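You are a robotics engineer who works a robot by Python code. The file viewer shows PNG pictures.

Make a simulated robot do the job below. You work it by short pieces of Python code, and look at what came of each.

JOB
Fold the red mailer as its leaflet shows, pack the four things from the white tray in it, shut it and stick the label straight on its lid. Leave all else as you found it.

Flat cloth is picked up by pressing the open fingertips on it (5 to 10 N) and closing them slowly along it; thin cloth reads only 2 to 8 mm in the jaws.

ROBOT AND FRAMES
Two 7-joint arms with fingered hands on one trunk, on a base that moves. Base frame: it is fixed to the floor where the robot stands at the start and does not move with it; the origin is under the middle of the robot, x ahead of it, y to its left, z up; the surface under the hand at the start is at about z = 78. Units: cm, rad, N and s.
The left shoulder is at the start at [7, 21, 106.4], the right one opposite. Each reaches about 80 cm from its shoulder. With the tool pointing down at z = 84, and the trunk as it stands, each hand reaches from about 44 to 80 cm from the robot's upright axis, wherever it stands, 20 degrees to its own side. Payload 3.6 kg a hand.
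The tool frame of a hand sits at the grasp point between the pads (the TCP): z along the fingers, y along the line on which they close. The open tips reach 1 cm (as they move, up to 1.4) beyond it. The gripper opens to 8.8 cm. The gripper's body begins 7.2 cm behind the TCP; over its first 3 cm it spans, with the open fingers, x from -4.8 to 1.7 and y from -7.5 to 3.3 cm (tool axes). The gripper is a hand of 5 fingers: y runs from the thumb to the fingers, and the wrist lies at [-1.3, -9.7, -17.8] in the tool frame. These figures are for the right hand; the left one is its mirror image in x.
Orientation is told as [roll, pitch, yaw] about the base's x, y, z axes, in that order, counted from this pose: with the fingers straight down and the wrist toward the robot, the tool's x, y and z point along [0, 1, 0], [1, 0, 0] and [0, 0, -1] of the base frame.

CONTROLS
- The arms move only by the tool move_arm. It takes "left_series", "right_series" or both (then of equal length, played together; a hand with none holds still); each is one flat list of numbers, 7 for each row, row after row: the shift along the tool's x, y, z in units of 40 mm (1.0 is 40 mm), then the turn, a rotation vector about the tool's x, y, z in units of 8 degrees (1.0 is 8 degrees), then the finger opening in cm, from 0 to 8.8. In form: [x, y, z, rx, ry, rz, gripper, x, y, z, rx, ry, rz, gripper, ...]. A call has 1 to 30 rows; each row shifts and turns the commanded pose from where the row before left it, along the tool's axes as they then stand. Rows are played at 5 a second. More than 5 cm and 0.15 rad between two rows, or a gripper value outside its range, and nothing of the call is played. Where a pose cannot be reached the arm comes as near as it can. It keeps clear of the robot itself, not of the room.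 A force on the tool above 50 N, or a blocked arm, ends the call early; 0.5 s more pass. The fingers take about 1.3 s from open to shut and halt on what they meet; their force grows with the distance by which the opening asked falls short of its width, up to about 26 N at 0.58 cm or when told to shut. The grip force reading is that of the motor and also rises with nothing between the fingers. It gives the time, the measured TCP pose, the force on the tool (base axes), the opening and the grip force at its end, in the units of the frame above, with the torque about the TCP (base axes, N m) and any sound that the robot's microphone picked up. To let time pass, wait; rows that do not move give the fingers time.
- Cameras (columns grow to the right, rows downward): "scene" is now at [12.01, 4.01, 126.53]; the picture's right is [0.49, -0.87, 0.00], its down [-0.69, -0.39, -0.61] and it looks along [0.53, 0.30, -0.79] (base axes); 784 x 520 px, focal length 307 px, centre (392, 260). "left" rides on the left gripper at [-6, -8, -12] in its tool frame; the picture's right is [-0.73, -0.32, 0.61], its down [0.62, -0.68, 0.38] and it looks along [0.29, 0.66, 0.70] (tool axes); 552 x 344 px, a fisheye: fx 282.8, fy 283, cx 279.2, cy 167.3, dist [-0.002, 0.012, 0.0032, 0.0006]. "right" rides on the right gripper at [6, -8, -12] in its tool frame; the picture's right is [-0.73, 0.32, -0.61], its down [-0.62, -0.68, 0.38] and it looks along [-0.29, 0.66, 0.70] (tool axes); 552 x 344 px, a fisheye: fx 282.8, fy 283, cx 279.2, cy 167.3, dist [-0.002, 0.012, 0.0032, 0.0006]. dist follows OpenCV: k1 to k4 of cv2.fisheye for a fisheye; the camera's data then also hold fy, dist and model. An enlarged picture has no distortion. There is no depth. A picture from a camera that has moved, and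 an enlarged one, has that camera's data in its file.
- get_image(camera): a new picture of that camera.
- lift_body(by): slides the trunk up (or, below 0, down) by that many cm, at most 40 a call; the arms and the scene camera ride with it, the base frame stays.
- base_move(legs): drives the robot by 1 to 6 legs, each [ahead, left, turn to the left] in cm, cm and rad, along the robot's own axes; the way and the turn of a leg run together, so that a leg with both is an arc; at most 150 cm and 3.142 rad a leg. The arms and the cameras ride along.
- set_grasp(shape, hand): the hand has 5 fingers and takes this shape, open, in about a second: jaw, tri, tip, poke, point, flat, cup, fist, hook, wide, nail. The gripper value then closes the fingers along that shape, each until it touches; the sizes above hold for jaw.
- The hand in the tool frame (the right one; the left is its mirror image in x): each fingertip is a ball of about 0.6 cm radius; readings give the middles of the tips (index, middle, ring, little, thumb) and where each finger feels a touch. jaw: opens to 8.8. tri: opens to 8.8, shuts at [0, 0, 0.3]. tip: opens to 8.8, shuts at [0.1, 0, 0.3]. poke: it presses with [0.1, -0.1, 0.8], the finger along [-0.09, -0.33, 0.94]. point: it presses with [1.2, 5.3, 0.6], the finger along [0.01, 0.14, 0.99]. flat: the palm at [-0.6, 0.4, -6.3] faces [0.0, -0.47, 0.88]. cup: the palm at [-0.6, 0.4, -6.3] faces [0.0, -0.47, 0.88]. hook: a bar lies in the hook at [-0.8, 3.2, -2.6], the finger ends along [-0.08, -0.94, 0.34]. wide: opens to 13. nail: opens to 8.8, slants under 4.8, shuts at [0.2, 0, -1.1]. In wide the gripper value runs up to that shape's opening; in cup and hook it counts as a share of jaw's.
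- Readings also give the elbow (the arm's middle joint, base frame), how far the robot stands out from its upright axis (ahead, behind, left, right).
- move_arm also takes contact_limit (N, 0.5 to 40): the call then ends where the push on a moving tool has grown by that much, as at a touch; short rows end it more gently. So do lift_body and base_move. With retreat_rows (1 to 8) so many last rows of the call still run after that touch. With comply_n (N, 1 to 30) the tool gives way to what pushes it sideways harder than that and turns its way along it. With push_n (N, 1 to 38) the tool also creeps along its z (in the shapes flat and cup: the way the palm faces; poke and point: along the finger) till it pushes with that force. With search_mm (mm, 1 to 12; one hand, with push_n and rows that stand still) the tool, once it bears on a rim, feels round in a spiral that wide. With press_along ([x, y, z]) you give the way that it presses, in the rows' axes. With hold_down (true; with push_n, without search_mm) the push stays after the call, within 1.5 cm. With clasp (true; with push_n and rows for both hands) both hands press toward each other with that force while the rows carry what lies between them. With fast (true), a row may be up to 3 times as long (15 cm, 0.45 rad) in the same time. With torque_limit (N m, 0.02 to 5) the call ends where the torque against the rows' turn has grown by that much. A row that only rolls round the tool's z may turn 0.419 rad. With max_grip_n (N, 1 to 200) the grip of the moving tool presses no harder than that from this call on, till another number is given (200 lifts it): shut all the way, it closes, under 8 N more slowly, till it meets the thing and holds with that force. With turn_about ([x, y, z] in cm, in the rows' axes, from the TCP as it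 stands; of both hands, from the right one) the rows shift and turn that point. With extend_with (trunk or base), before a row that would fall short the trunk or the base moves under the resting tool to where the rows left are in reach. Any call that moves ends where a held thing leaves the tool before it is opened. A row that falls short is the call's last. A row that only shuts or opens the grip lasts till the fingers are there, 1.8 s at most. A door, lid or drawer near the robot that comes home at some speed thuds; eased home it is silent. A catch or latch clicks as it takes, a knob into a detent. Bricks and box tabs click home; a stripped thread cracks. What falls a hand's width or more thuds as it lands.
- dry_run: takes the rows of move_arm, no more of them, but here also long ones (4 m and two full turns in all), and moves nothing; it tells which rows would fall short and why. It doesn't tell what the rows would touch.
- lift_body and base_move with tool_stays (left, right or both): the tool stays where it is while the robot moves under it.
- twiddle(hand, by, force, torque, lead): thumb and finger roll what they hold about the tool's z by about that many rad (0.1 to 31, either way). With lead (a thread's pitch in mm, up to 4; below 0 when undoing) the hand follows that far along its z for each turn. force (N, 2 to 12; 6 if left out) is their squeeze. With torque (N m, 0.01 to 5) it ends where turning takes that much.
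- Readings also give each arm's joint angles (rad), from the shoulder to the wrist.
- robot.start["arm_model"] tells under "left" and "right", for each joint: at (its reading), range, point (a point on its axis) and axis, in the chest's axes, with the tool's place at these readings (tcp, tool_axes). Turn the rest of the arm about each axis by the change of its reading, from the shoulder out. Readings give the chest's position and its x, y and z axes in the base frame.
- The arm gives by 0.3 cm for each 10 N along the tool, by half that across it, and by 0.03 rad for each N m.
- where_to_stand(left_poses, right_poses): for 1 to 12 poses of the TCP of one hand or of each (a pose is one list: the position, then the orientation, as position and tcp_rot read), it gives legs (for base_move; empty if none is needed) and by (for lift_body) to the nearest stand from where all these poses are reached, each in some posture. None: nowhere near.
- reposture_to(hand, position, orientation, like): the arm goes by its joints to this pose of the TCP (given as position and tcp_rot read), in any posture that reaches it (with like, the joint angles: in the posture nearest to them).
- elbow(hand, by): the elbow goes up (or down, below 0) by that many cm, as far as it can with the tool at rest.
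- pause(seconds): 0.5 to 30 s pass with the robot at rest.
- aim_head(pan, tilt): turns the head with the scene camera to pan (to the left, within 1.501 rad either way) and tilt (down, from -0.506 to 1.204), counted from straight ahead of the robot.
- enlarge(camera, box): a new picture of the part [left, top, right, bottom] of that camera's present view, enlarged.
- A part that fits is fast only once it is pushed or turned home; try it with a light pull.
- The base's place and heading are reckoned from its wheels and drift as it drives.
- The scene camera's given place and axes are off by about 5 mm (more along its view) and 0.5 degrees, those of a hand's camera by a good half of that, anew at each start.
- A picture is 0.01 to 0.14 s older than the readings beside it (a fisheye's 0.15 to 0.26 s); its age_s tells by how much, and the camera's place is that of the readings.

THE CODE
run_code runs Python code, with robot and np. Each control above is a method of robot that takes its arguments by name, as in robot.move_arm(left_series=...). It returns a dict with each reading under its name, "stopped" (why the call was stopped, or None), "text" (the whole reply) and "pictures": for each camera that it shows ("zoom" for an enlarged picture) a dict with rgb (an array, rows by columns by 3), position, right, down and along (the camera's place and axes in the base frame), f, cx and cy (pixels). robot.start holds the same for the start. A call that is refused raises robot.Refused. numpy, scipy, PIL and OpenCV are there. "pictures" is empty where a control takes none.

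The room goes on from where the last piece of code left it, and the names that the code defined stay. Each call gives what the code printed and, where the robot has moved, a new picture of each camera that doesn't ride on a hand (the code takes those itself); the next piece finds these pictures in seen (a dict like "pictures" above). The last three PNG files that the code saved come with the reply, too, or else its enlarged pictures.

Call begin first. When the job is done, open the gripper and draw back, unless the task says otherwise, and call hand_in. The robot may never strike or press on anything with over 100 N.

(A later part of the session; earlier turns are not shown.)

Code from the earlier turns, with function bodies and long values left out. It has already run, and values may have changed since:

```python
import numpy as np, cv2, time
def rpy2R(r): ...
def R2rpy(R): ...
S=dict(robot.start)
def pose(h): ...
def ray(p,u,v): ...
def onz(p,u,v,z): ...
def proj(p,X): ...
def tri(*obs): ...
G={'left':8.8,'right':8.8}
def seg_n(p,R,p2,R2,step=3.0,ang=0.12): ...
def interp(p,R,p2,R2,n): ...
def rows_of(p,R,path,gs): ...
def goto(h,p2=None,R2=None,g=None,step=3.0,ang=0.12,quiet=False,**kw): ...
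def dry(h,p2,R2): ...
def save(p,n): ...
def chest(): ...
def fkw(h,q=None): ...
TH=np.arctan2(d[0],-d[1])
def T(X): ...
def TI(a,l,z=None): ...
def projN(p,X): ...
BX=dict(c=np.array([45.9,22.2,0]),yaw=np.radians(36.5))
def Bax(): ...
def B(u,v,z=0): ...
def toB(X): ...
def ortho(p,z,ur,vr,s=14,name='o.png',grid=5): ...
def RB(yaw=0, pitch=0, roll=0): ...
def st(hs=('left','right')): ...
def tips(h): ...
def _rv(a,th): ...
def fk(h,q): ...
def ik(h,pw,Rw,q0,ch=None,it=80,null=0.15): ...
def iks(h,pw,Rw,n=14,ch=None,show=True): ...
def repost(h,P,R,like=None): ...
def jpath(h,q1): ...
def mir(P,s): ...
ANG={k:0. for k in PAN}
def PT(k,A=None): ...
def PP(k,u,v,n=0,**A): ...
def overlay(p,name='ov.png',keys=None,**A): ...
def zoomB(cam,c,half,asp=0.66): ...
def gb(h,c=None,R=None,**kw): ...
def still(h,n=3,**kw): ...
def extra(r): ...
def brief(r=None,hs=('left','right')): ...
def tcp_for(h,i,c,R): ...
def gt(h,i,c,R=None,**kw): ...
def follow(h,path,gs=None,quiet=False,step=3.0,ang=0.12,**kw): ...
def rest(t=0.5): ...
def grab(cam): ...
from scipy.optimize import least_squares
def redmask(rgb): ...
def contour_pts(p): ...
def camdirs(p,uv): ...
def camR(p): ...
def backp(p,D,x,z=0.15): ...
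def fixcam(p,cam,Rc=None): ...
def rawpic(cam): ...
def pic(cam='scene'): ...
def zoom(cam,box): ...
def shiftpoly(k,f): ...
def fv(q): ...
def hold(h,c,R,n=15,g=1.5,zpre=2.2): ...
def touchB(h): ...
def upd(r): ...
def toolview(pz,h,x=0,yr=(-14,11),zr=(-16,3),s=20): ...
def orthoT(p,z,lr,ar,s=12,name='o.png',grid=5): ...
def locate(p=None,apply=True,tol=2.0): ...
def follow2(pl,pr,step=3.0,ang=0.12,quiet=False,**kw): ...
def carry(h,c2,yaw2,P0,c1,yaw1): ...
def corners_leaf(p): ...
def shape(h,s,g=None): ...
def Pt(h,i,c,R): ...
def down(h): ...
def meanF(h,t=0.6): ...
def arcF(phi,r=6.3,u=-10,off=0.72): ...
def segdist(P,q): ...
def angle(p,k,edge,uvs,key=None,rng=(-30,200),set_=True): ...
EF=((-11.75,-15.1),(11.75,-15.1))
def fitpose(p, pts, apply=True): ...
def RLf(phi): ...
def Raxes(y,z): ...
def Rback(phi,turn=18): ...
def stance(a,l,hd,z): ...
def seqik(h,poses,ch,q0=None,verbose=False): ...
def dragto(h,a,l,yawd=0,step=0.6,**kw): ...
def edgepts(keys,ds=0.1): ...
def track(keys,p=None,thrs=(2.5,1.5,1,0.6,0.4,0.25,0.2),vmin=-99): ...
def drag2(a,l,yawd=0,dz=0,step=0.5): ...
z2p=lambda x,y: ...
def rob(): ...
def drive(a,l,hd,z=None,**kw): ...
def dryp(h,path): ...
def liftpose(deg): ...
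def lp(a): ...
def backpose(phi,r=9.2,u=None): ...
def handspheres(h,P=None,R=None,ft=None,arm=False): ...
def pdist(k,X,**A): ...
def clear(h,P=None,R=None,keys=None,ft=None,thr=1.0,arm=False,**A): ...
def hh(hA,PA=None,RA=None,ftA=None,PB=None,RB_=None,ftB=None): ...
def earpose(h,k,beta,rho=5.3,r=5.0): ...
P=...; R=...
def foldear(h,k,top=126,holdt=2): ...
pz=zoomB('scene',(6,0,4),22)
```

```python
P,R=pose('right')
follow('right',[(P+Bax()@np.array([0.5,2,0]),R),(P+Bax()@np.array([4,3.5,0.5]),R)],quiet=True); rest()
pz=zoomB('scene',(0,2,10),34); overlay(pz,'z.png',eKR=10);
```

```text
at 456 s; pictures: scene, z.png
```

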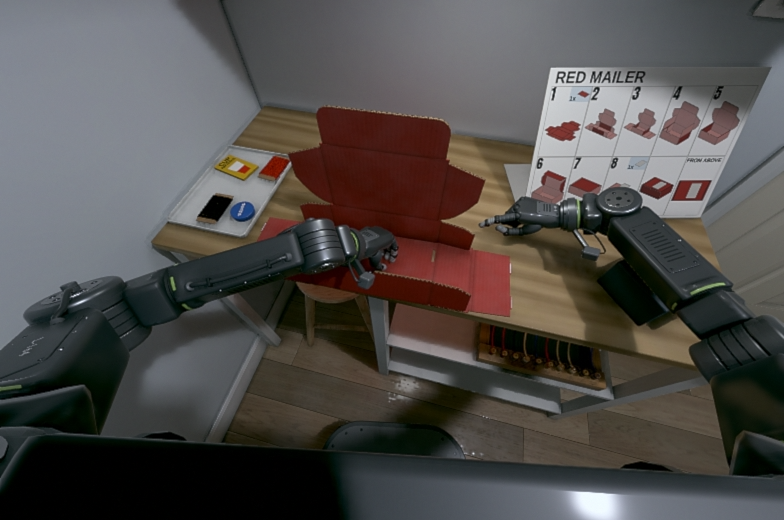

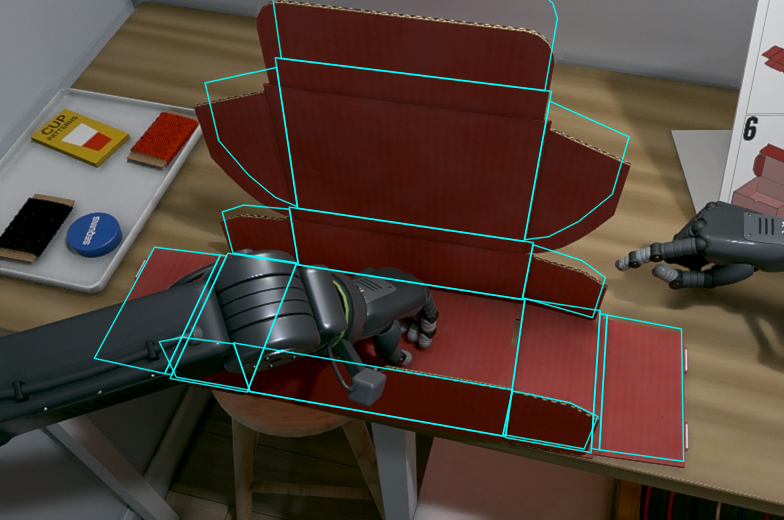

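```python
def fit(obs,free,pose_free=True,verbose=True):
    # obs: (picture, panel,(u,v),(px,py))
    c0,y0=BX['c'].copy(),BX['yaw']; A0=Bax().copy()
    def setx(x):
        if pose_free: BX['c']=c0+A0@np.array([x[0],x[1],0]); BX['yaw']=y0+np.radians(x[2])
        for i,k in enumerate(free): ANG[k]=x[3+i]
    x0=np.r_[0,0,0,[ANG[k] for k in free]]
    def res(x):
        setx(x); return np.r_[np.concatenate([proj(p,B(*PP(k,*uv)))-np.array(px) for p,k,uv,px in obs]),(x-x0)*0.02]
    s=least_squares(res,x0); res(s.x)
    if verbose: print('fit d',s.x[:3],{k:round(ANG[k],1) for k in free},'maxerr',np.abs(s.fun).max().round(1),'T',T(BX['c'])[:2],'yaw %.1f'%np.degrees(BX['yaw']-TH))
ANG['K']=93
fit([(pz,'iR',(27.5,7.1),(684,330)),(pz,'iR',(27.5,-7.1),(685,465)),(pz,'base',(11.39,4.06),(516,333)),(pz,'iL',(-27.5,7.1),(154,246)),(pz,'lid',(-10.9,30.3),(264,83)),(pz,'lid',(10.9,30.3),(551,121)),(pz,'K',(11.75,15.3),(533,253)),(pz,'F',(11.75,-15.1),(511,393))],['K','F','lid'])
def earpose(h,k,beta,rho=6.0,r=2.2):
    s=1 if k[-1]=='R' else -1; f=1 if k[1]=='K' else -1
    c=PP(k,s*(11.75+rho),f*(7.7+r),-0.72,**{k:beta,'K':91,'F':91})
    yaw=np.interp(beta,[0,40,125],[90,85,68]) if f==1 else np.interp(beta,[0,125],[50,70])
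    R=RB(s*yaw,-24); return Pt(h,0,c,R)
for k in ('eKR','eFR'):
    for b in (-12,0,30,60,90,125):
        P,R=earpose('right',k,b); print(k,b,clear('right',P,R,**{k:max(b,0)},thr=0.5),hh('right',P,R))
    ANG[k]=92
ANG['eKR']=ANG['eFR']=0
foldear('right','eKR')
pz=zoomB('scene',(6,0,4),22); overlay(pz,'z.png',eKR=92);
```

```text
fit d [ 0.11 -0.16 -0.39] {'K': np.float64(91.0), 'F': np.float64(94.0), 'lid': np.float64(0.7)} maxerr 2.7 T [42.75  0.58] yaw 2.9
eKR -12 {} (14.8, 'tip0', 'f0')
eKR 0 {'f0:eKR': 0.0, 'tip0:eKR': 0.0} (14.5, 'tip0', 'f0')
eKR 30 {'f0:eKR': 0.2, 'tip0:eKR': 0.0} (13.0, 'tip0', 'f0')
eKR 60 {'f0:eKR': 0.4, 'tip0:eKR': 0.0} (10.7, 'tip0', 'f0')
eKR 90 {'f0:eKR': 0.4, 'tip0:eKR': 0.0} (7.8, 'tip0', 'f0')
eKR 125 {'f0:eKR': 0.4, 'tip0:eKR': 0.0} (4.5, 'f0', 'f0')
eFR -12 {} (16.3, 'tip0', 'f0')
eFR 0 {'f0:eFR': 0.4, 'tip0:eFR': 0.1} (15.8, 'tip0', 'tip0')
eFR 30 {'tip0:eFR': 0.1} (14.0, 'tip0', 'f0')
eFR 60 {'tip0:eFR': 0.1} (11.4, 'tip0', 'f0')
eFR 90 {'f0:eFR': 0.4, 'tip0:eFR': 0.0} (8.3, 'tip0', 'f0')
eFR 125 {'f0:eFR': 0.2, 'tip0:eFR': -0.1} (5.2, 'tip0', 'f0')
    left_still pressing with : 16
    left_touch : [None, None, None, None, [0.35, -1.41, 0.86]]
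    right_touch : [[0.93, 5.92, 0.45], None, None, None, None]
R B [13.53  1.87  0.27] yaw,pitch,roll [ 67.8 -24.1  -0. ] F(B) [ 1.2 -1.3 -0.1] w 0.0 q [ 0.64  0.89 -1.16  1.83  1.37 -0.35 -0.47] elbowT [ 26. -52.  97.]
[array([8.  , 3.12, 2.27]), None, None, None, None] [ 0.59 -0.75  0.27]
at 473 s; pictures: scene, z1.png, z.png
```

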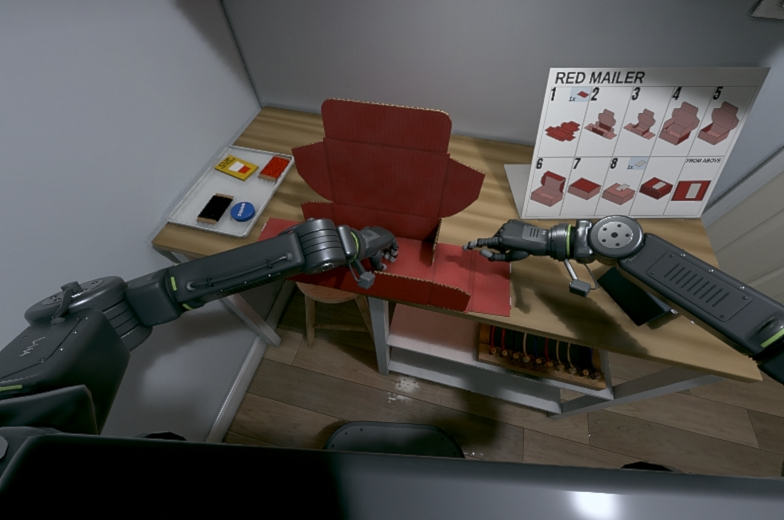

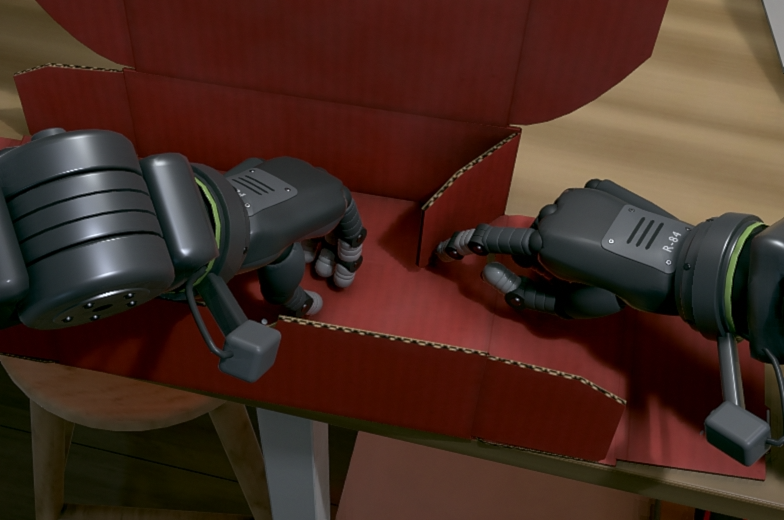

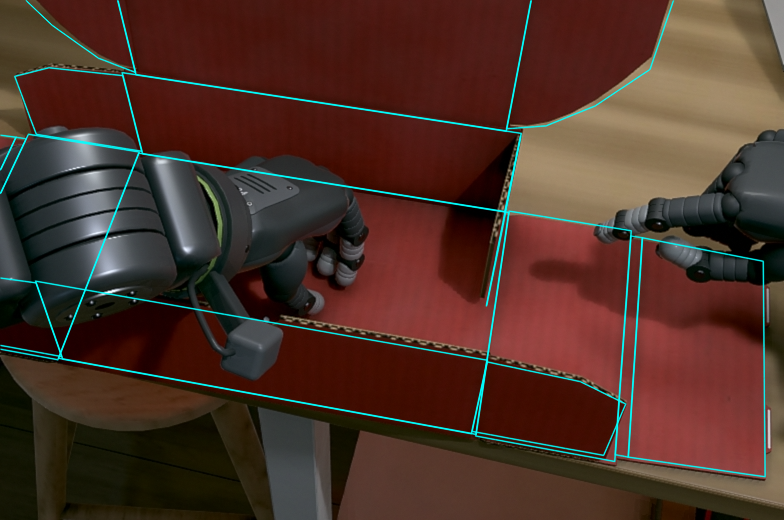

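```python
ANG['eKR']=94; ANG['K']=88
follow('right',[(pose('right')[0]+[0,0,5],pose('right')[1])],quiet=True)
P,R=earpose('right','eFR',-14); follow('right',[(P+Bax()@np.array([4.5,0,10]),R)],quiet=True)
foldear('right','eFR',top=124)
pz=zoomB('scene',(6,0,4),22); overlay(pz,'z.png',eFR=92);
```

```text
left_still pressing with : 16
    left_touch : [None, None, None, None, [0.18, -1.17, 1.06]]
   STOP: stopped in row 5 (right hand): the force on the tool changed by as much as was asked; the commanded pose now lies on the row's line, as far along as t
R B [22.06 -8.95  0.13] yaw,pitch,roll [ 52.4 -24.2  -0.1] F(B) [0.5 0.7 1.1] w 8.06 q [ 0.57  1.3  -1.48  2.28 -0.59 -0.36  1.51] elbowT [ 19. -60. 105.]
[None, None, None, None, None] [-0.02  0.1   0.12]
at 487 s; pictures: scene, z1.png, z.png
```

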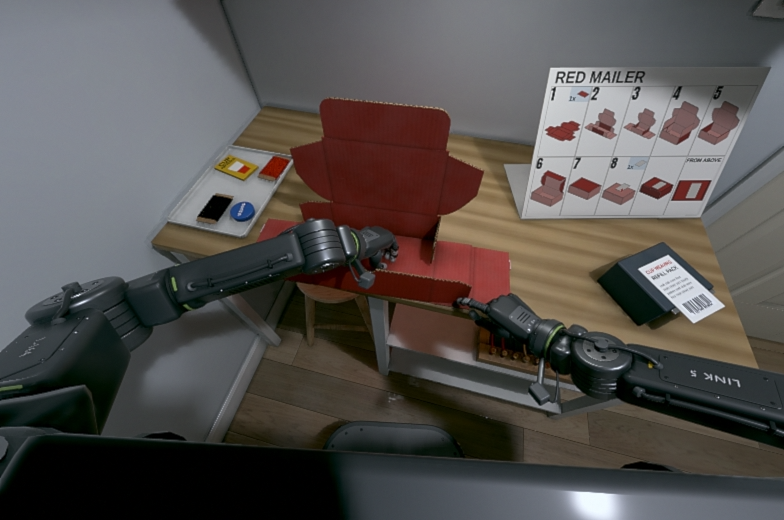

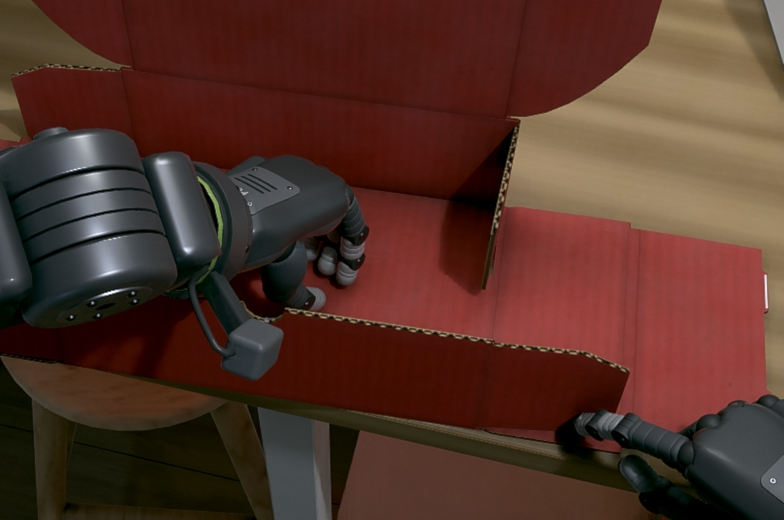

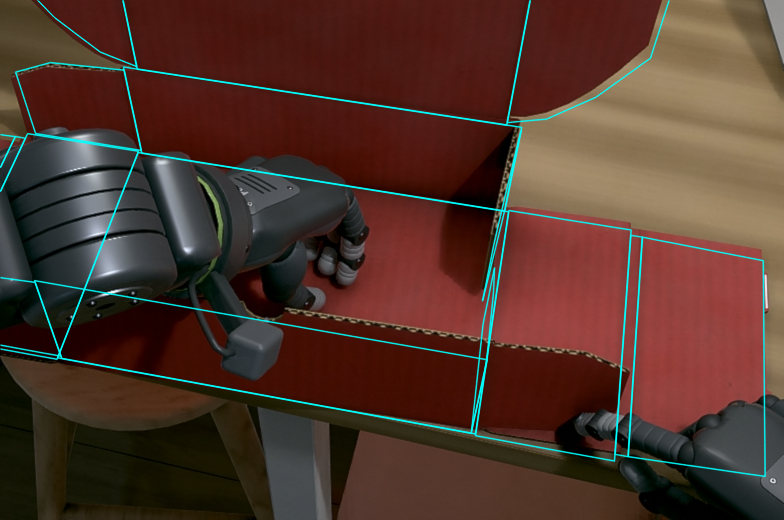

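```python
P,R=pose('right'); follow('right',[(P+Bax()@np.array([1,-1.5,1]),R),(P+Bax()@np.array([3,-1.5,11]),R)],quiet=True); rest()
def refit_flat(keys=('base','oL','oR','iL','iR')):
    track(list(keys),zoomB('scene',(0,0,0),34),thrs=(1.0,0.6,0.4,0.25,0.2))
pz=zoomB('scene',(0,2,10),34); save(pz,'z0.png')
fit([(pz0_:=pz,'iR',(27.5,7.1),proj(pz,B(27.5,7.9,.1)))],[],verbose=False) if False else None
refit_flat(); overlay(pz,'z.png');
```

```text
track n 699 rms 0.07 T [42.8   0.61] yaw 4.2
at 489 s; pictures: scene, z0.png, z.png
```

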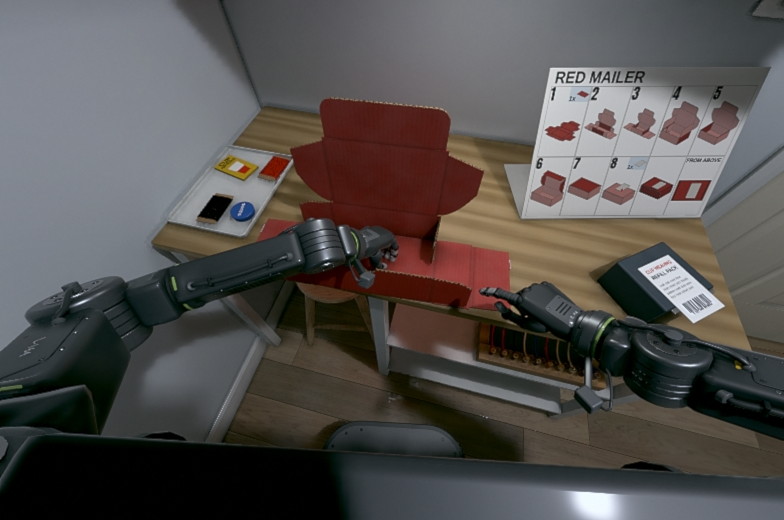

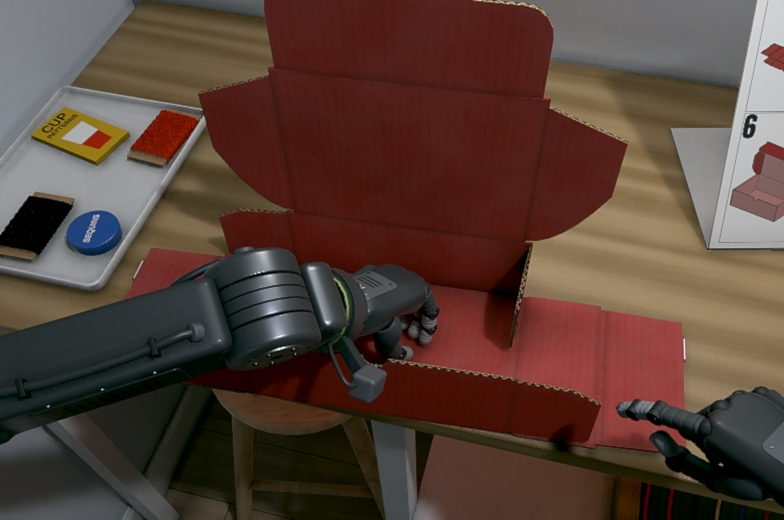

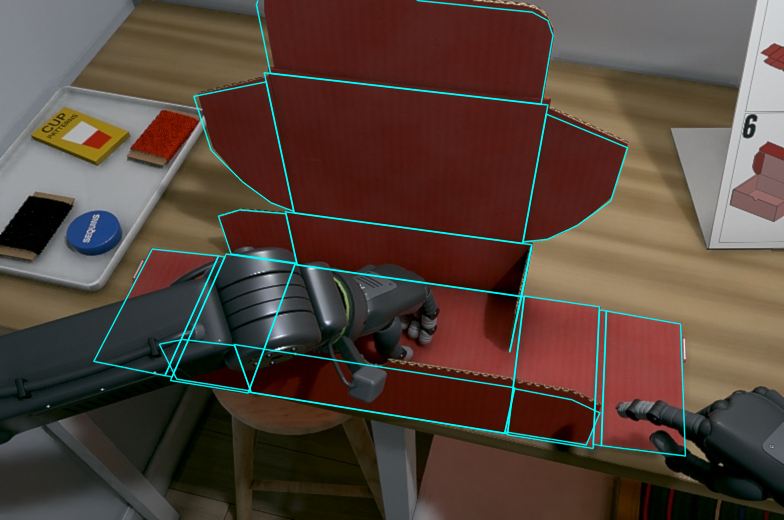

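```python
angle(pz,'F',EF,[(420,364),(500,377)],rng=(60,130)); ANG['K']=86
def pullF(phi): return Pt('right',0,PP('F',9.3,-7.7-5.9,0.72,F=phi),RB(100,-8))
for a in (112,90,75): print(a,clear('right',*pullF(a),F=min(a,100)),hh('right',*pullF(a)),clear('left',keys=['F'],F=min(a,100)))
P,R=pullF(114); dryp('right',[(P+[0,0,5],R),(P,R),pullF(75)])
follow('right',[(P+Bax()@np.array([3,0,6]),R),(P+[0,0,3],R)],quiet=True)
r=follow('right',[(P,R)]+[pullF(a) for a in (105,95,85,80,75)],contact_limit=5); print(touchB('right'),meanF('right',2))
follow('right',[pullF(85),pullF(100),(pullF(102)[0]+[0,0,3],R),(pullF(102)[0]+Bax()@np.array([10,-2,6]),R)],quiet=True); rest()
pz=zoomB('scene',(6,0,4),22); overlay(pz,'z.png',F=88);
```

```text
F = 101.0 err px 0.4
112 {'f0:F': 1.0} (7.1, 'tip0', 'f0') {'tip0:table': 0.7, 'tip1:table': 0.5, 'tip2:table': 0.6, 'tip4:table': 0.4}
90 {'f0:F': 0.0, 'tip0:F': 0.0, 'tip4:F': 0.4, 'tip4:eFR': 0.3} (8.0, 'tip0', 'th') {'tip0:table': 0.7, 'tip1:table': 0.5, 'tip2:table': 0.6, 'tip4:table': 0.4}
75 {'f0:F': 0.3, 'tip0:F': 0.0, 'tip4:F': 0.8, 'tip4:eFR': 0.7} (7.5, 'f0', 'cam') {'tip0:table': 0.7, 'tip1:table': 0.5, 'tip2:table': 0.6, 'tip4:table': 0.4}
5 every row is in reach
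    left_still pressing with : 16
    left_touch : [None, None, None, None, [0.33, -1.25, 0.84]]
    right_touch : [[1.51, 5.59, 0.36], None, None, None, None]
R B [14.19 -6.38  5.04] yaw,pitch,roll [99.8 -8.   0. ] F(B) [-0.6  1.6  0.5] w 8.06 q [ 1.2   0.93 -1.61  1.99  1.78 -0.72 -0.82] elbowT [ 31. -52. 107.]
[array([ 8.94, -8.82,  5.46]), None, None, None, None] [ 0.56  1.71 -0.15]
at 500 s; pictures: scene, z.png
```

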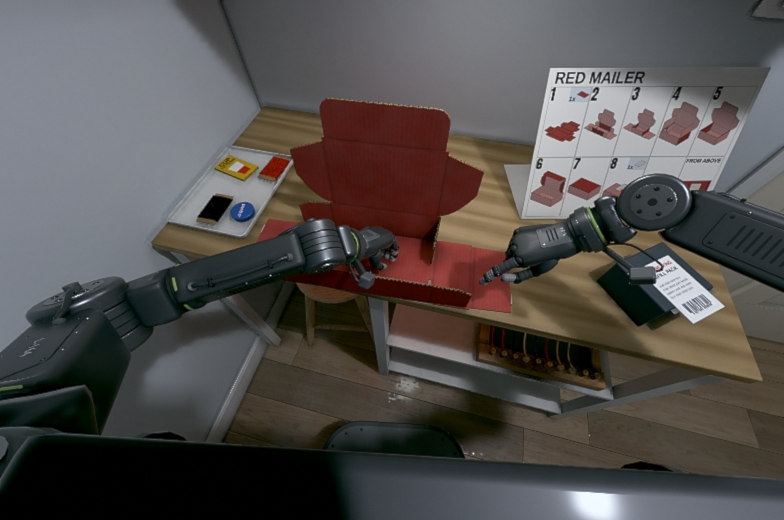

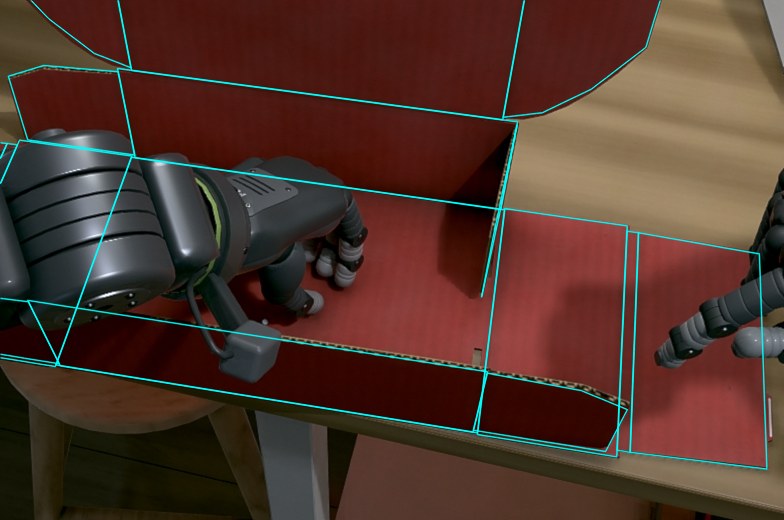

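```python
P,R=pullF(105)
follow('right',[(P+[0,0,4],R)],quiet=True)
r=follow('right',[(P,R)]+[pullF(a) for a in (95,85,75,70,66)],contact_limit=5,quiet=True); print(meanF('right',2))
follow('right',[pullF(80),pullF(97),(pullF(100)[0]+[0,0,3],R),(pullF(102)[0]+Bax()@np.array([10,-2,6]),R)],quiet=True); rest()
pz=zoomB('scene',(6,0,4),22); overlay(pz,'z0.png',F=85)
def earpose(h,k,beta,rho=6.1,r=2.0):
    s=1 if k[-1]=='R' else -1; f=1 if k[1]=='K' else -1
    c=PP(k,s*(11.75+rho),f*(7.7+r),-0.72,**{k:beta,'K':90,'F':90})
    yaw=np.interp(beta,[0,40,125],[90,85,68]) if f==1 else np.interp(beta,[0,125],[50,70])
    R=RB(s*yaw,-20); return Pt(h,0,c,R)
P,R=earpose('right','eFR',-14); follow('right',[(P+Bax()@np.array([4.5,0,10]),R)],quiet=True)
foldear('right','eFR',top=124)
pz=zoomB('scene',(6,0,4),22); overlay(pz,'z.png',eFR=92,F=88);
```

```text
[-0.14  1.63  0.31]
    left_still pressing with : 16
    left_touch : [None, None, None, None, [0.33, -1.39, 0.91]]
    right_touch : [[1.48, 5.47, 0.48], None, None, None, None]
R B [14.   -2.85  0.37] yaw,pitch,roll [ 69.6 -19.8   0. ] F(B) [ 0.5 -0.2 -0.2] w 8.07 q [ 1.37  0.92 -2.11  1.98 -0.29 -0.11  1.48] elbowT [ 32. -52. 108.]
[array([ 8.51, -2.39,  1.77]), None, None, None, None] [ 0.69  0.41 -0.26]
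at 529 s; pictures: scene, z0.png, z1.png, z.png
```

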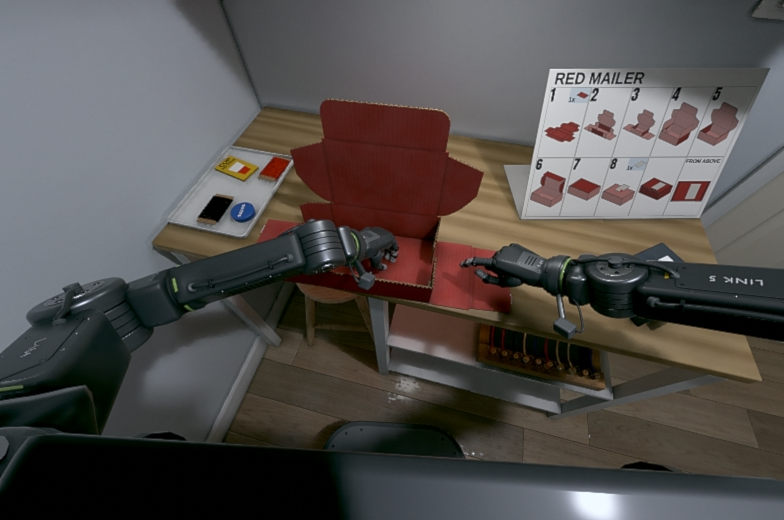

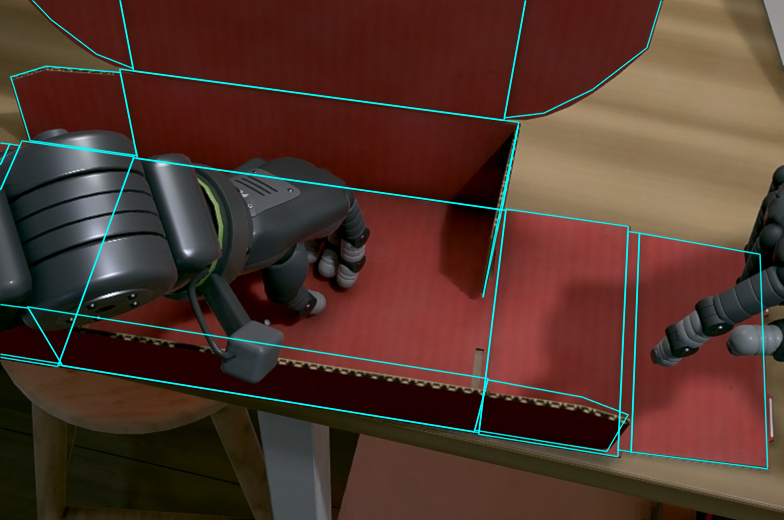

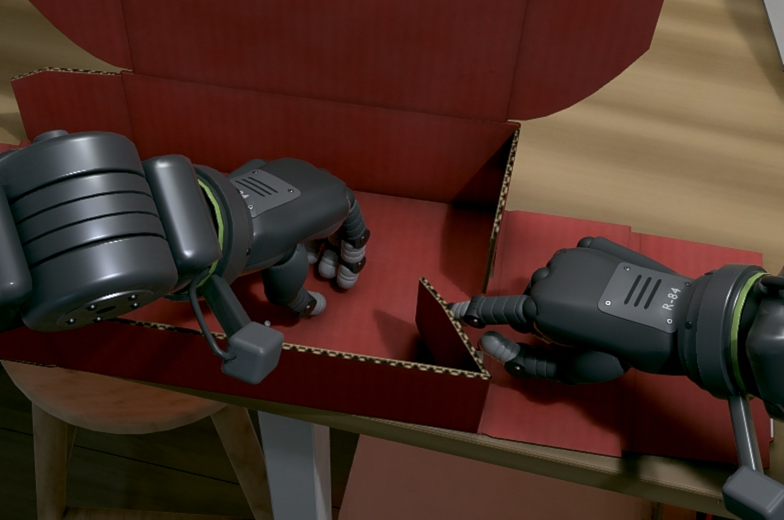

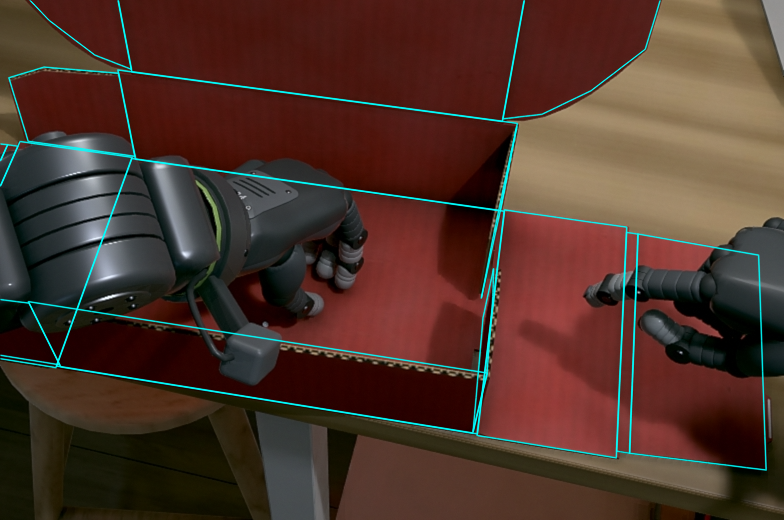

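```python
ANG.update(eFR=89,F=87)
ftR=np.array(S['right_fingertips']); ftLpoint=ftR*[-1,1,1]
old=S['left_fingertips']; S['left_fingertips']=ftLpoint.tolist()
PLs=[earpose('left','eKL',b) for b in (-14,30,70,125)]+[earpose('left','eFL',b) for b in (125,60,-14)]
S['left_fingertips']=old
PRs=[(B(-1,-0.5,1.3),RB(25,-8,8)),(B(-1,-0.5,10),RB(25,-8,8))]
for stn in [(0,-9,0,114),(3,-9,0,114),(0,-9,-8,114),(3,-9,-8,114),(0,-9,0,120),(3,-9,-8,120),(-3,-9,0,112)]:
    ch=stance(*stn); print(stn,np.round(seqik('left',PLs,ch,[0.6,0.8,-0.85,1.4,2.2,-1,-1.5]),2),np.round(seqik('right',PRs,ch),2))
seqik('left',PLs,stance(0,-9,-4,114),[0.6,0.8,-0.85,1.4,2.2,-1,-1.5],True)
```

```text
(0, -9, 0, 114) [ 0.   0.  40.3] [  0.     0.18 -36.69]
(3, -9, 0, 114) [ 0.    0.04 40.49] [  0.     0.12 -36.42]
(0, -9, -8, 114) [ 0.    0.01 38.94] [  0.     0.23 -36.32]
(3, -9, -8, 114) [ 0.    0.06 39.07] [  0.     0.17 -36.66]
(0, -9, 0, 120) [ 0.7   0.   37.69] [  0.     0.21 -36.02]
(3, -9, -8, 120) [ 0.    0.03 37.11] [  0.     0.19 -35.85]
(-3, -9, 0, 112) [ 0.5   0.   41.57] [  0.     0.25 -36.53]
   [ 0.82  0.95 -1.02  0.87  2.32 -1.41 -1.86] 0.0 0.01 [ 25.  34. 102.]
   [ 0.5   1.13 -0.78  1.24  2.33 -1.23 -1.75] 0.0 0.19 [ 19.  38. 102.]
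   [ 0.12  1.21 -0.49  1.57  2.29 -0.97 -1.61] 0.0 0.45 [ 14.  39. 102.]
   [-0.05  1.18 -0.39  1.84  2.05 -0.64 -1.26] 0.0 0.68 [ 12.  39. 101.]
   [-0.35  1.19 -0.15  1.96  2.02 -0.64 -1.29] 0.0 0.56 [  9.  40. 102.]
   [-0.68  0.96  0.32  1.96  1.9  -0.78 -1.25] 0.0 0.47 [ 1. 37. 99.]
   [-0.81  0.42  0.65  2.16  1.62 -1.09 -1.2 ] 0.0 0.33 [-9. 27. 93.]
at 529 s; pictures: none, as the robot has not moved
```

```python
P,R=pose('left'); follow('left',[(P+[0,0,3],R),(P+Bax()@np.array([-1,-1,10]),R),(B(-18,-5,17),RB(-40,-15,-10))],quiet=True)
gb('right',(20,-3,16),RB(45,-15,5),quiet=True)
shape('right','jaw',1.2); shape('left','point')
drive(1.5,-9.5,-5); upd(robot.aim_head(pan=0.25,tilt=1.05)); st(); rest()
refit_flat(); pz=zoomB('scene',(0,2,9),36); overlay(pz,'z.png');
```

```text
robot [  1.63  -9.35  -5.29 113.92]
L B [-9.55  6.7  16.44] yaw,pitch,roll [-56.3 -15.1 -10.3] F(B) [-0.7 -0.8  0.3] w 8.08 q [ 0.86  1.43 -0.99  2.05  1.94 -0.69 -0.44] elbowT [ 19.  40. 111.]
R B [27.63 -2.37 15.87] yaw,pitch,roll [ 28.6 -15.3   5.1] F(B) [ 0.2  0.5 -0.6] w 1.19 q [ 2.24  1.13 -2.56  2.41  0.54 -0.41  1.27] elbowT [ 17. -59. 121.]
track n 1120 rms 0.07 T [42.73  0.34] yaw 4.0
at 544 s; pictures: scene, z.png
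```

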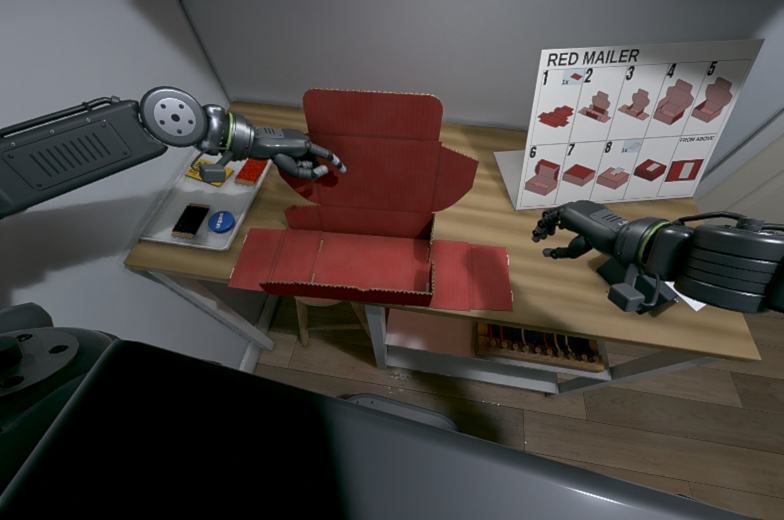

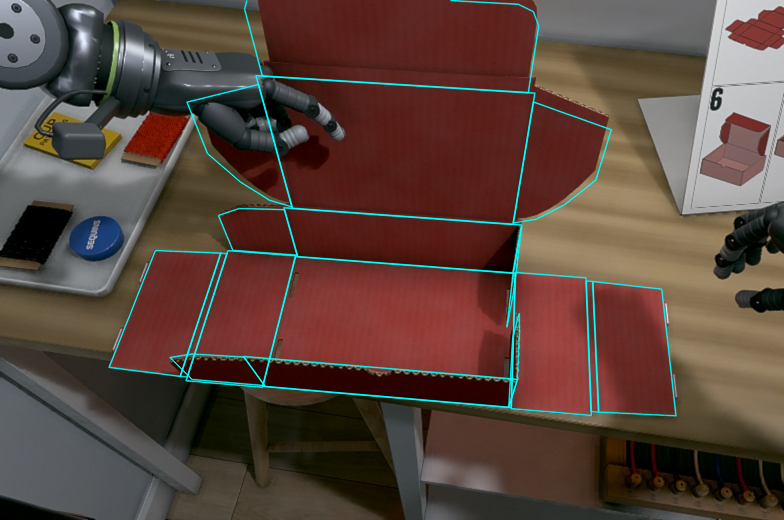

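```python
P,R=pose('left'); follow('left',[(P+Bax()@np.array([-3,-5,0]),R),(B(-26,0,12),RB(-68,-20))],quiet=True)
RHr=RB(30,-8,8)
gb('right',(8,-2,15),RB(30,-10,8),quiet=True); gb('right',(0,-0.5,11),RHr,quiet=True); rest()
pz=zoomB('scene',(0,2,9),36); overlay(pz,'z.png')
print(clear('right',B(0,-0.5,1.3),RHr,thr=1.5))
hold('right',(0,-0.5),RHr,16,g=1.2)
def earpose(h,k,beta,rho=6.1,r=2.0):
    s=1 if k[-1]=='R' else -1; f=1 if k[1]=='K' else -1
    c=PP(k,s*(11.75+rho),f*(7.7+r),-0.72,**{k:beta,'K':90,'F':90})
    yaw=np.interp(beta,[0,40,125],[74,74,66]) if f==1 else np.interp(beta,[0,125],[50,70])
    R=RB(s*yaw,-20); return Pt(h,0,c,R)
for k in ('eKL','eFL'):
    for b in (-14,0,30,60,90,125):
        P,R=earpose('left',k,b); print(k,b,clear('left',P,R,**{k:max(b,0)},thr=0.4),hh('left',P,R))
    ANG[k]=92
ANG['eKL']=ANG['eFL']=0
P,R=earpose('left','eKL',-14)
dryp('left',[(P+Bax()@np.array([-4.5,0,5]),R),(P+Bax()@np.array([-3.5,0,.5]),R)]+[earpose('left','eKL',b) for b in (-14,30,70,125)]+[earpose('left','eFL',b) for b in (125,60,-14)])
print(T(P+Bax()@np.array([-3.5,0,.5])+R@[0,0.8,-1.9]))
```

```text
{'f0:base': 1.3, 'f0:table': 1.4, 'tip0:base': 0.4, 'tip0:table': 0.6, 'f1:base': 1.1, 'f1:table': 1.3, 'tip1:base': 0.2, 'tip1:table': 0.4, 'f2:base': 1.3, 'f2:table': 1.4, 'tip2:base': 0.4, 'tip2:table': 0.6, 'tip3:base': 1.2, 'tip3:table': 1.3, 'th:base': 1.1, 'th:table': 1.3, 'tip4:base': 0.0, 'tip4:table': 0.2}
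   STOP: stopped in row 6 (right hand): the force on the tool changed by as much as was asked; the commanded pose now lies on the row's line, as far along as t
R B [ 0.05 -0.64  1.53] yaw,pitch,roll [29.8 -7.9  7.9] F(B) [-0.5  0.8 -0.8] w 1.17 q [ 1.42  0.16 -2.05  1.92  0.35 -0.9   1.7 ] elbowT [ 36. -36. 108.]
    left_mean force : [-0.06, 0.14, 0.08]
    right_mean force : [-0.99, -3.95, 13.91]
    right_still pressing with : 16
    right_touch : [None, None, None, None, [-0.32, -1.4, 0.92]]
R B [-0.1  -0.81  1.45] yaw,pitch,roll [29.8 -7.6  7.8] F(B) [ 4.9 -2.7 16. ] w 1.2 q [ 1.42  0.16 -2.04  1.9   0.36 -0.9   1.69] elbowT [ 36. -36. 108.]
eKL -14 {} (16.8, 'tip0', 'f0')
eKL 0 {'f0:eKL': -0.6, 'tip0:eKL': -0.1} (16.4, 'tip0', 'f0')
eKL 30 {'f0:eKL': -0.1, 'tip0:eKL': -0.1} (15.0, 'tip0', 'f0')
eKL 60 {'f0:eKL': 0.2, 'tip0:eKL': -0.0} (12.6, 'tip0', 'f0')
eKL 90 {'f0:eKL': 0.3, 'tip0:eKL': 0.0} (9.6, 'tip0', 'f0')
eKL 125 {'tip0:eKL': 0.1} (6.2, 'f0', 'f0')
eFL -14 {} (17.8, 'tip0', 'f0')
eFL 0 {'f0:eFL': 0.0, 'tip0:eFL': -0.1} (17.4, 'tip0', 'f0')
eFL 30 {'f0:eFL': 0.2, 'tip0:eFL': -0.1} (15.7, 'tip0', 'f0')
eFL 60 {'f0:eFL': 0.3, 'tip0:eFL': -0.0} (13.1, 'tip0', 'f0')
eFL 90 {'f0:eFL': 0.3, 'tip0:eFL': 0.0} (10.0, 'tip0', 'f0')
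eFL 125 {'f0:eFL': 0.3, 'tip0:eFL': 0.1} (6.7, 'tip0', 'f0')
11 left hand would fall short: row 9 (row 9: joint 5 at its end (1 is at the shoulder); short by 5.9 cm and 0.157 rad; another posture of the arm reaches the last pose; with extend_with the robot looks for a place from which the rows are in reach)
[50.68 26.89 80.75]
at 555 s; pictures: scene, z.png
```

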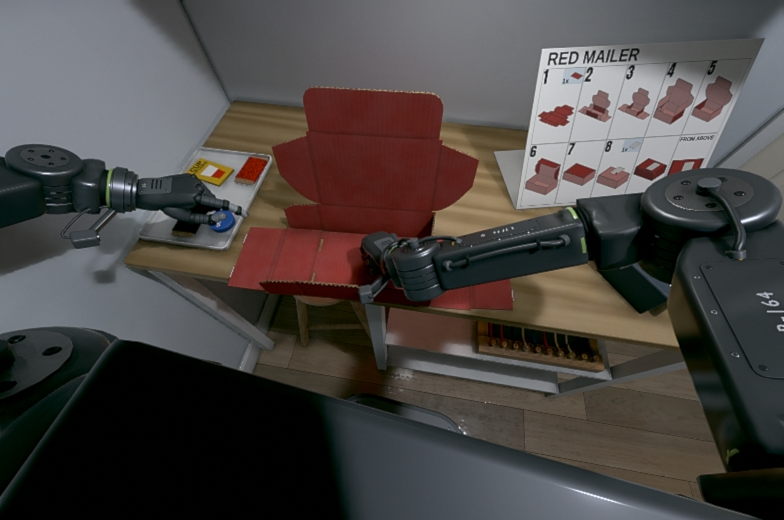

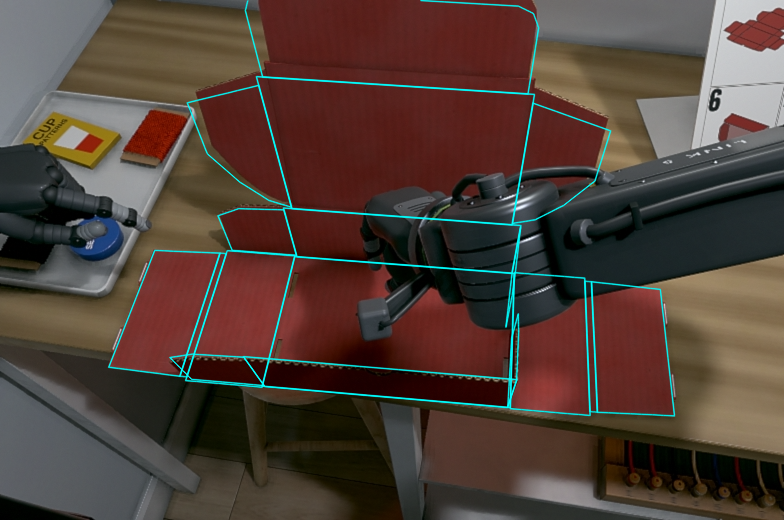

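```python
ANG['K']=82
def earpose(h,k,beta,rho=6.1,r=2.0):
    s=1 if k[-1]=='R' else -1; f=1 if k[1]=='K' else -1
    c=PP(k,s*(11.75+rho),f*(7.7+r),-0.72,**{k:beta,'K':88,'F':90})
    yaw=np.interp(beta,[0,40,125],[80,80,66]) if f==1 else np.interp(beta,[0,125],[50,70])
    R=RB(s*yaw,-20); return Pt(h,0,c,R)
P,R=earpose('left','eKL',-14)
dryp('left',[(P+Bax()@np.array([-4.5,0,5]),R),(P+Bax()@np.array([-3.5,0,.5]),R)]+[earpose('left','eKL',b) for b in (-14,30,70,125)])
foldear('left','eKL',top=125)
pz=zoomB('scene',(-6,0,4),22); overlay(pz,'z.png',eKL=92,K=86); st()
```

```text
7 every row is in reach
    left_touch : [[-0.95, 5.68, 0.54], None, None, None, None]
    right_still pressing with : 16
    right_touch : [None, None, None, None, [-0.45, -1.35, 0.91]]
L B [-13.78   1.54   0.64] yaw,pitch,roll [-66.1 -20.3  -0.3] F(B) [-1.1  0.3  0.1] w 0.02 q [ 0.63  1.46 -1.32  1.93  2.72 -0.35 -1.76] elbowT [ 17.  41. 109.]
[array([-8.36,  2.9 ,  2.11]), None, None, None, None] [-0.95 -0.39 -0.18]
L B [-22.37   1.73   5.2 ] yaw,pitch,roll [-74.1 -19.8   0. ] F(B) [0.3 0.2 0.4] w 0.02 q [ 0.63  1.6  -1.23  1.77  2.78 -0.77 -1.85] elbowT [ 15.  41. 113.]
R B [-0.13 -0.66  1.47] yaw,pitch,roll [29.9 -7.7  7.8] F(B) [ 2.6 -1.2 14.3] w 1.29 q [ 1.41  0.16 -2.04  1.9   0.36 -0.9   1.68] elbowT [ 36. -36. 108.]
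at 577 s; pictures: scene, z1.png, z.png
```

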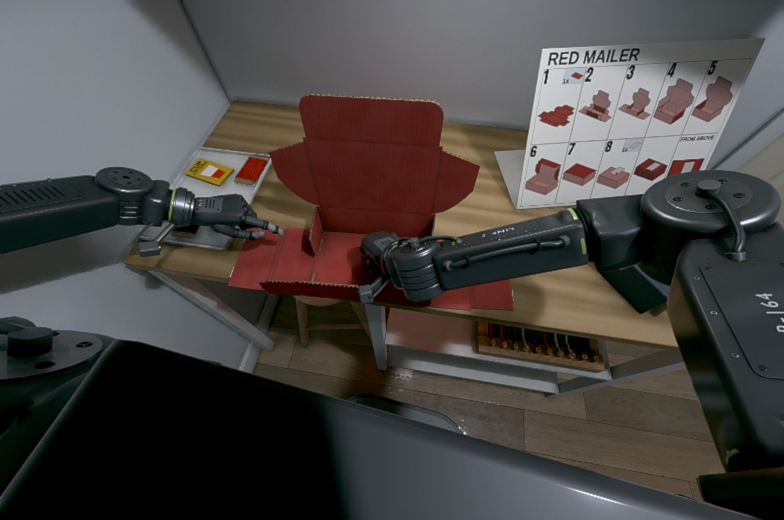

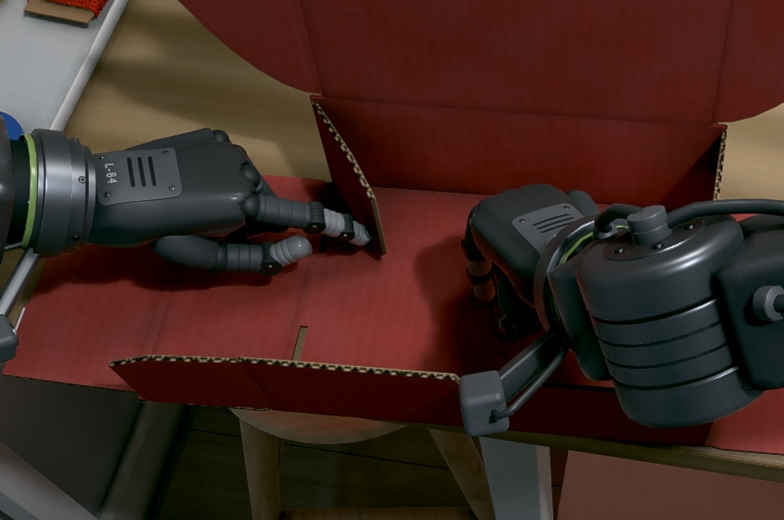

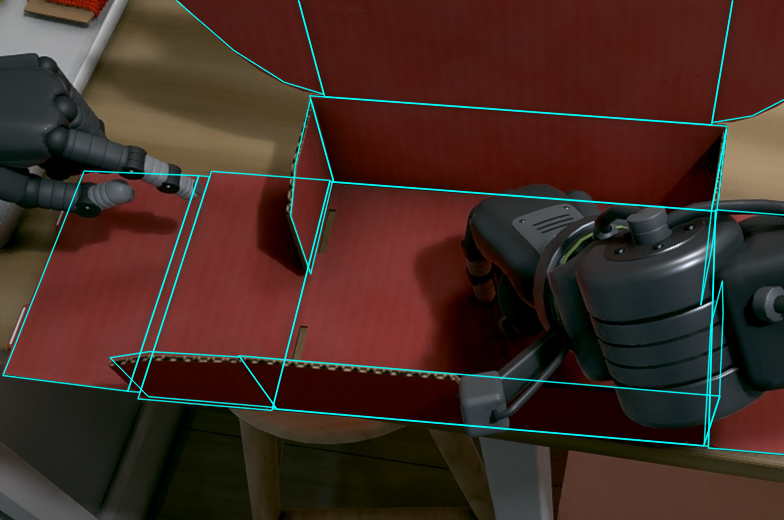

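```python
ANG.update(eKL=90.5,K=86,F=86)
YF=[78,72]
def earpose(h,k,beta,rho=6.1,r=2.0):
    s=1 if k[-1]=='R' else -1; f=1 if k[1]=='K' else -1
    c=PP(k,s*(11.75+rho),f*(7.7+r),-0.72,**{k:beta,'K':88,'F':89})
    yaw=np.interp(beta,[0,40,125],[80,80,66]) if f==1 else np.interp(beta,[0,125],YF)
    R=RB(s*yaw,-18); return Pt(h,0,c,R)
def dryp(h,path,step=4,ang=0.2,show=True):
    p,R=pose(h); full=[]; a,Ra=p,R
    for p2,R2 in path:
        full+=interp(a,Ra,p2,R2,seg_n(a,Ra,p2,R2,step,ang)); a,Ra=p2,R2
    if len(full)>30: return dryp(h,path,step*1.3,ang*1.3,show)
    r=robot.dry_run(**{h+'_series':rows_of(p,R,full,[G[h]]*len(full))}); t=r['text'].split('\n')[0]
    if show: print(len(full),t[:300])
    return t.startswith('every row')
for YF in ([78,72],[88,80],[60,66]):
    P,R=earpose('left','eFL',-14)
    pre=[(pose('left')[0]+[0,0,6],pose('left')[1]),(P+Bax()@np.array([-4.5,0,10]),R)]
    ok=dryp('left',pre+[(P+Bax()@np.array([-3.5,0,.5]),R)]+[earpose('left','eFL',b) for b in (-14,30,70,125,75)])
    if ok: break
print(YF,[clear('left',*earpose('left','eFL',b),eFL=b,thr=0.2) for b in (0,30,90,125)])
if ok:
    follow('left',pre,quiet=True); foldear('left','eFL',top=126)
    pz=zoomB('scene',(-6,0,4),22); overlay(pz,'z.png',eFL=90); st()
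```

```text
18 every row is in reach
[78, 72] [{'f0:eFL': -0.2, 'tip0:eFL': -0.1}, {'f0:eFL': 0.1, 'tip0:eFL': -0.1}, {'tip0:eFL': 0.0}, {'tip0:eFL': 0.1}]
    left_touch : [[-1.5, 5.8, 0.42], None, None, None, None]
    right_still pressing with : 16
    right_touch : [None, None, None, None, [-0.39, -1.37, 0.86]]
L B [-13.73  -2.68   0.6 ] yaw,pitch,roll [-71.5 -18.1  -0.3] F(B) [-0.8 -0.2 -0.1] w 8.05 q [ 1.05  1.52 -1.81  2.03  2.71 -0.35 -1.82] elbowT [ 17.  41. 111.]
[array([-7.9 , -2.32,  2.01]), None, None, None, None] [-0.46  0.6   0.17]
L B [-22.11  -2.53   5.38] yaw,pitch,roll [-74.5 -18.    0.1] F(B) [ 0.5  0.7 -0.2] w 0.01 q [ 1.07  1.71 -1.69  1.93  2.7  -0.71 -1.82] elbowT [ 11.  42. 114.]
R B [-0.13 -0.65  1.47] yaw,pitch,roll [29.9 -7.7  7.8] F(B) [ 1.6 -1.4 16.5] w 1.19 q [ 1.41  0.16 -2.04  1.9   0.36 -0.9   1.68] elbowT [ 36. -36. 108.]
at 596 s; pictures: scene, z1.png, z.png
```

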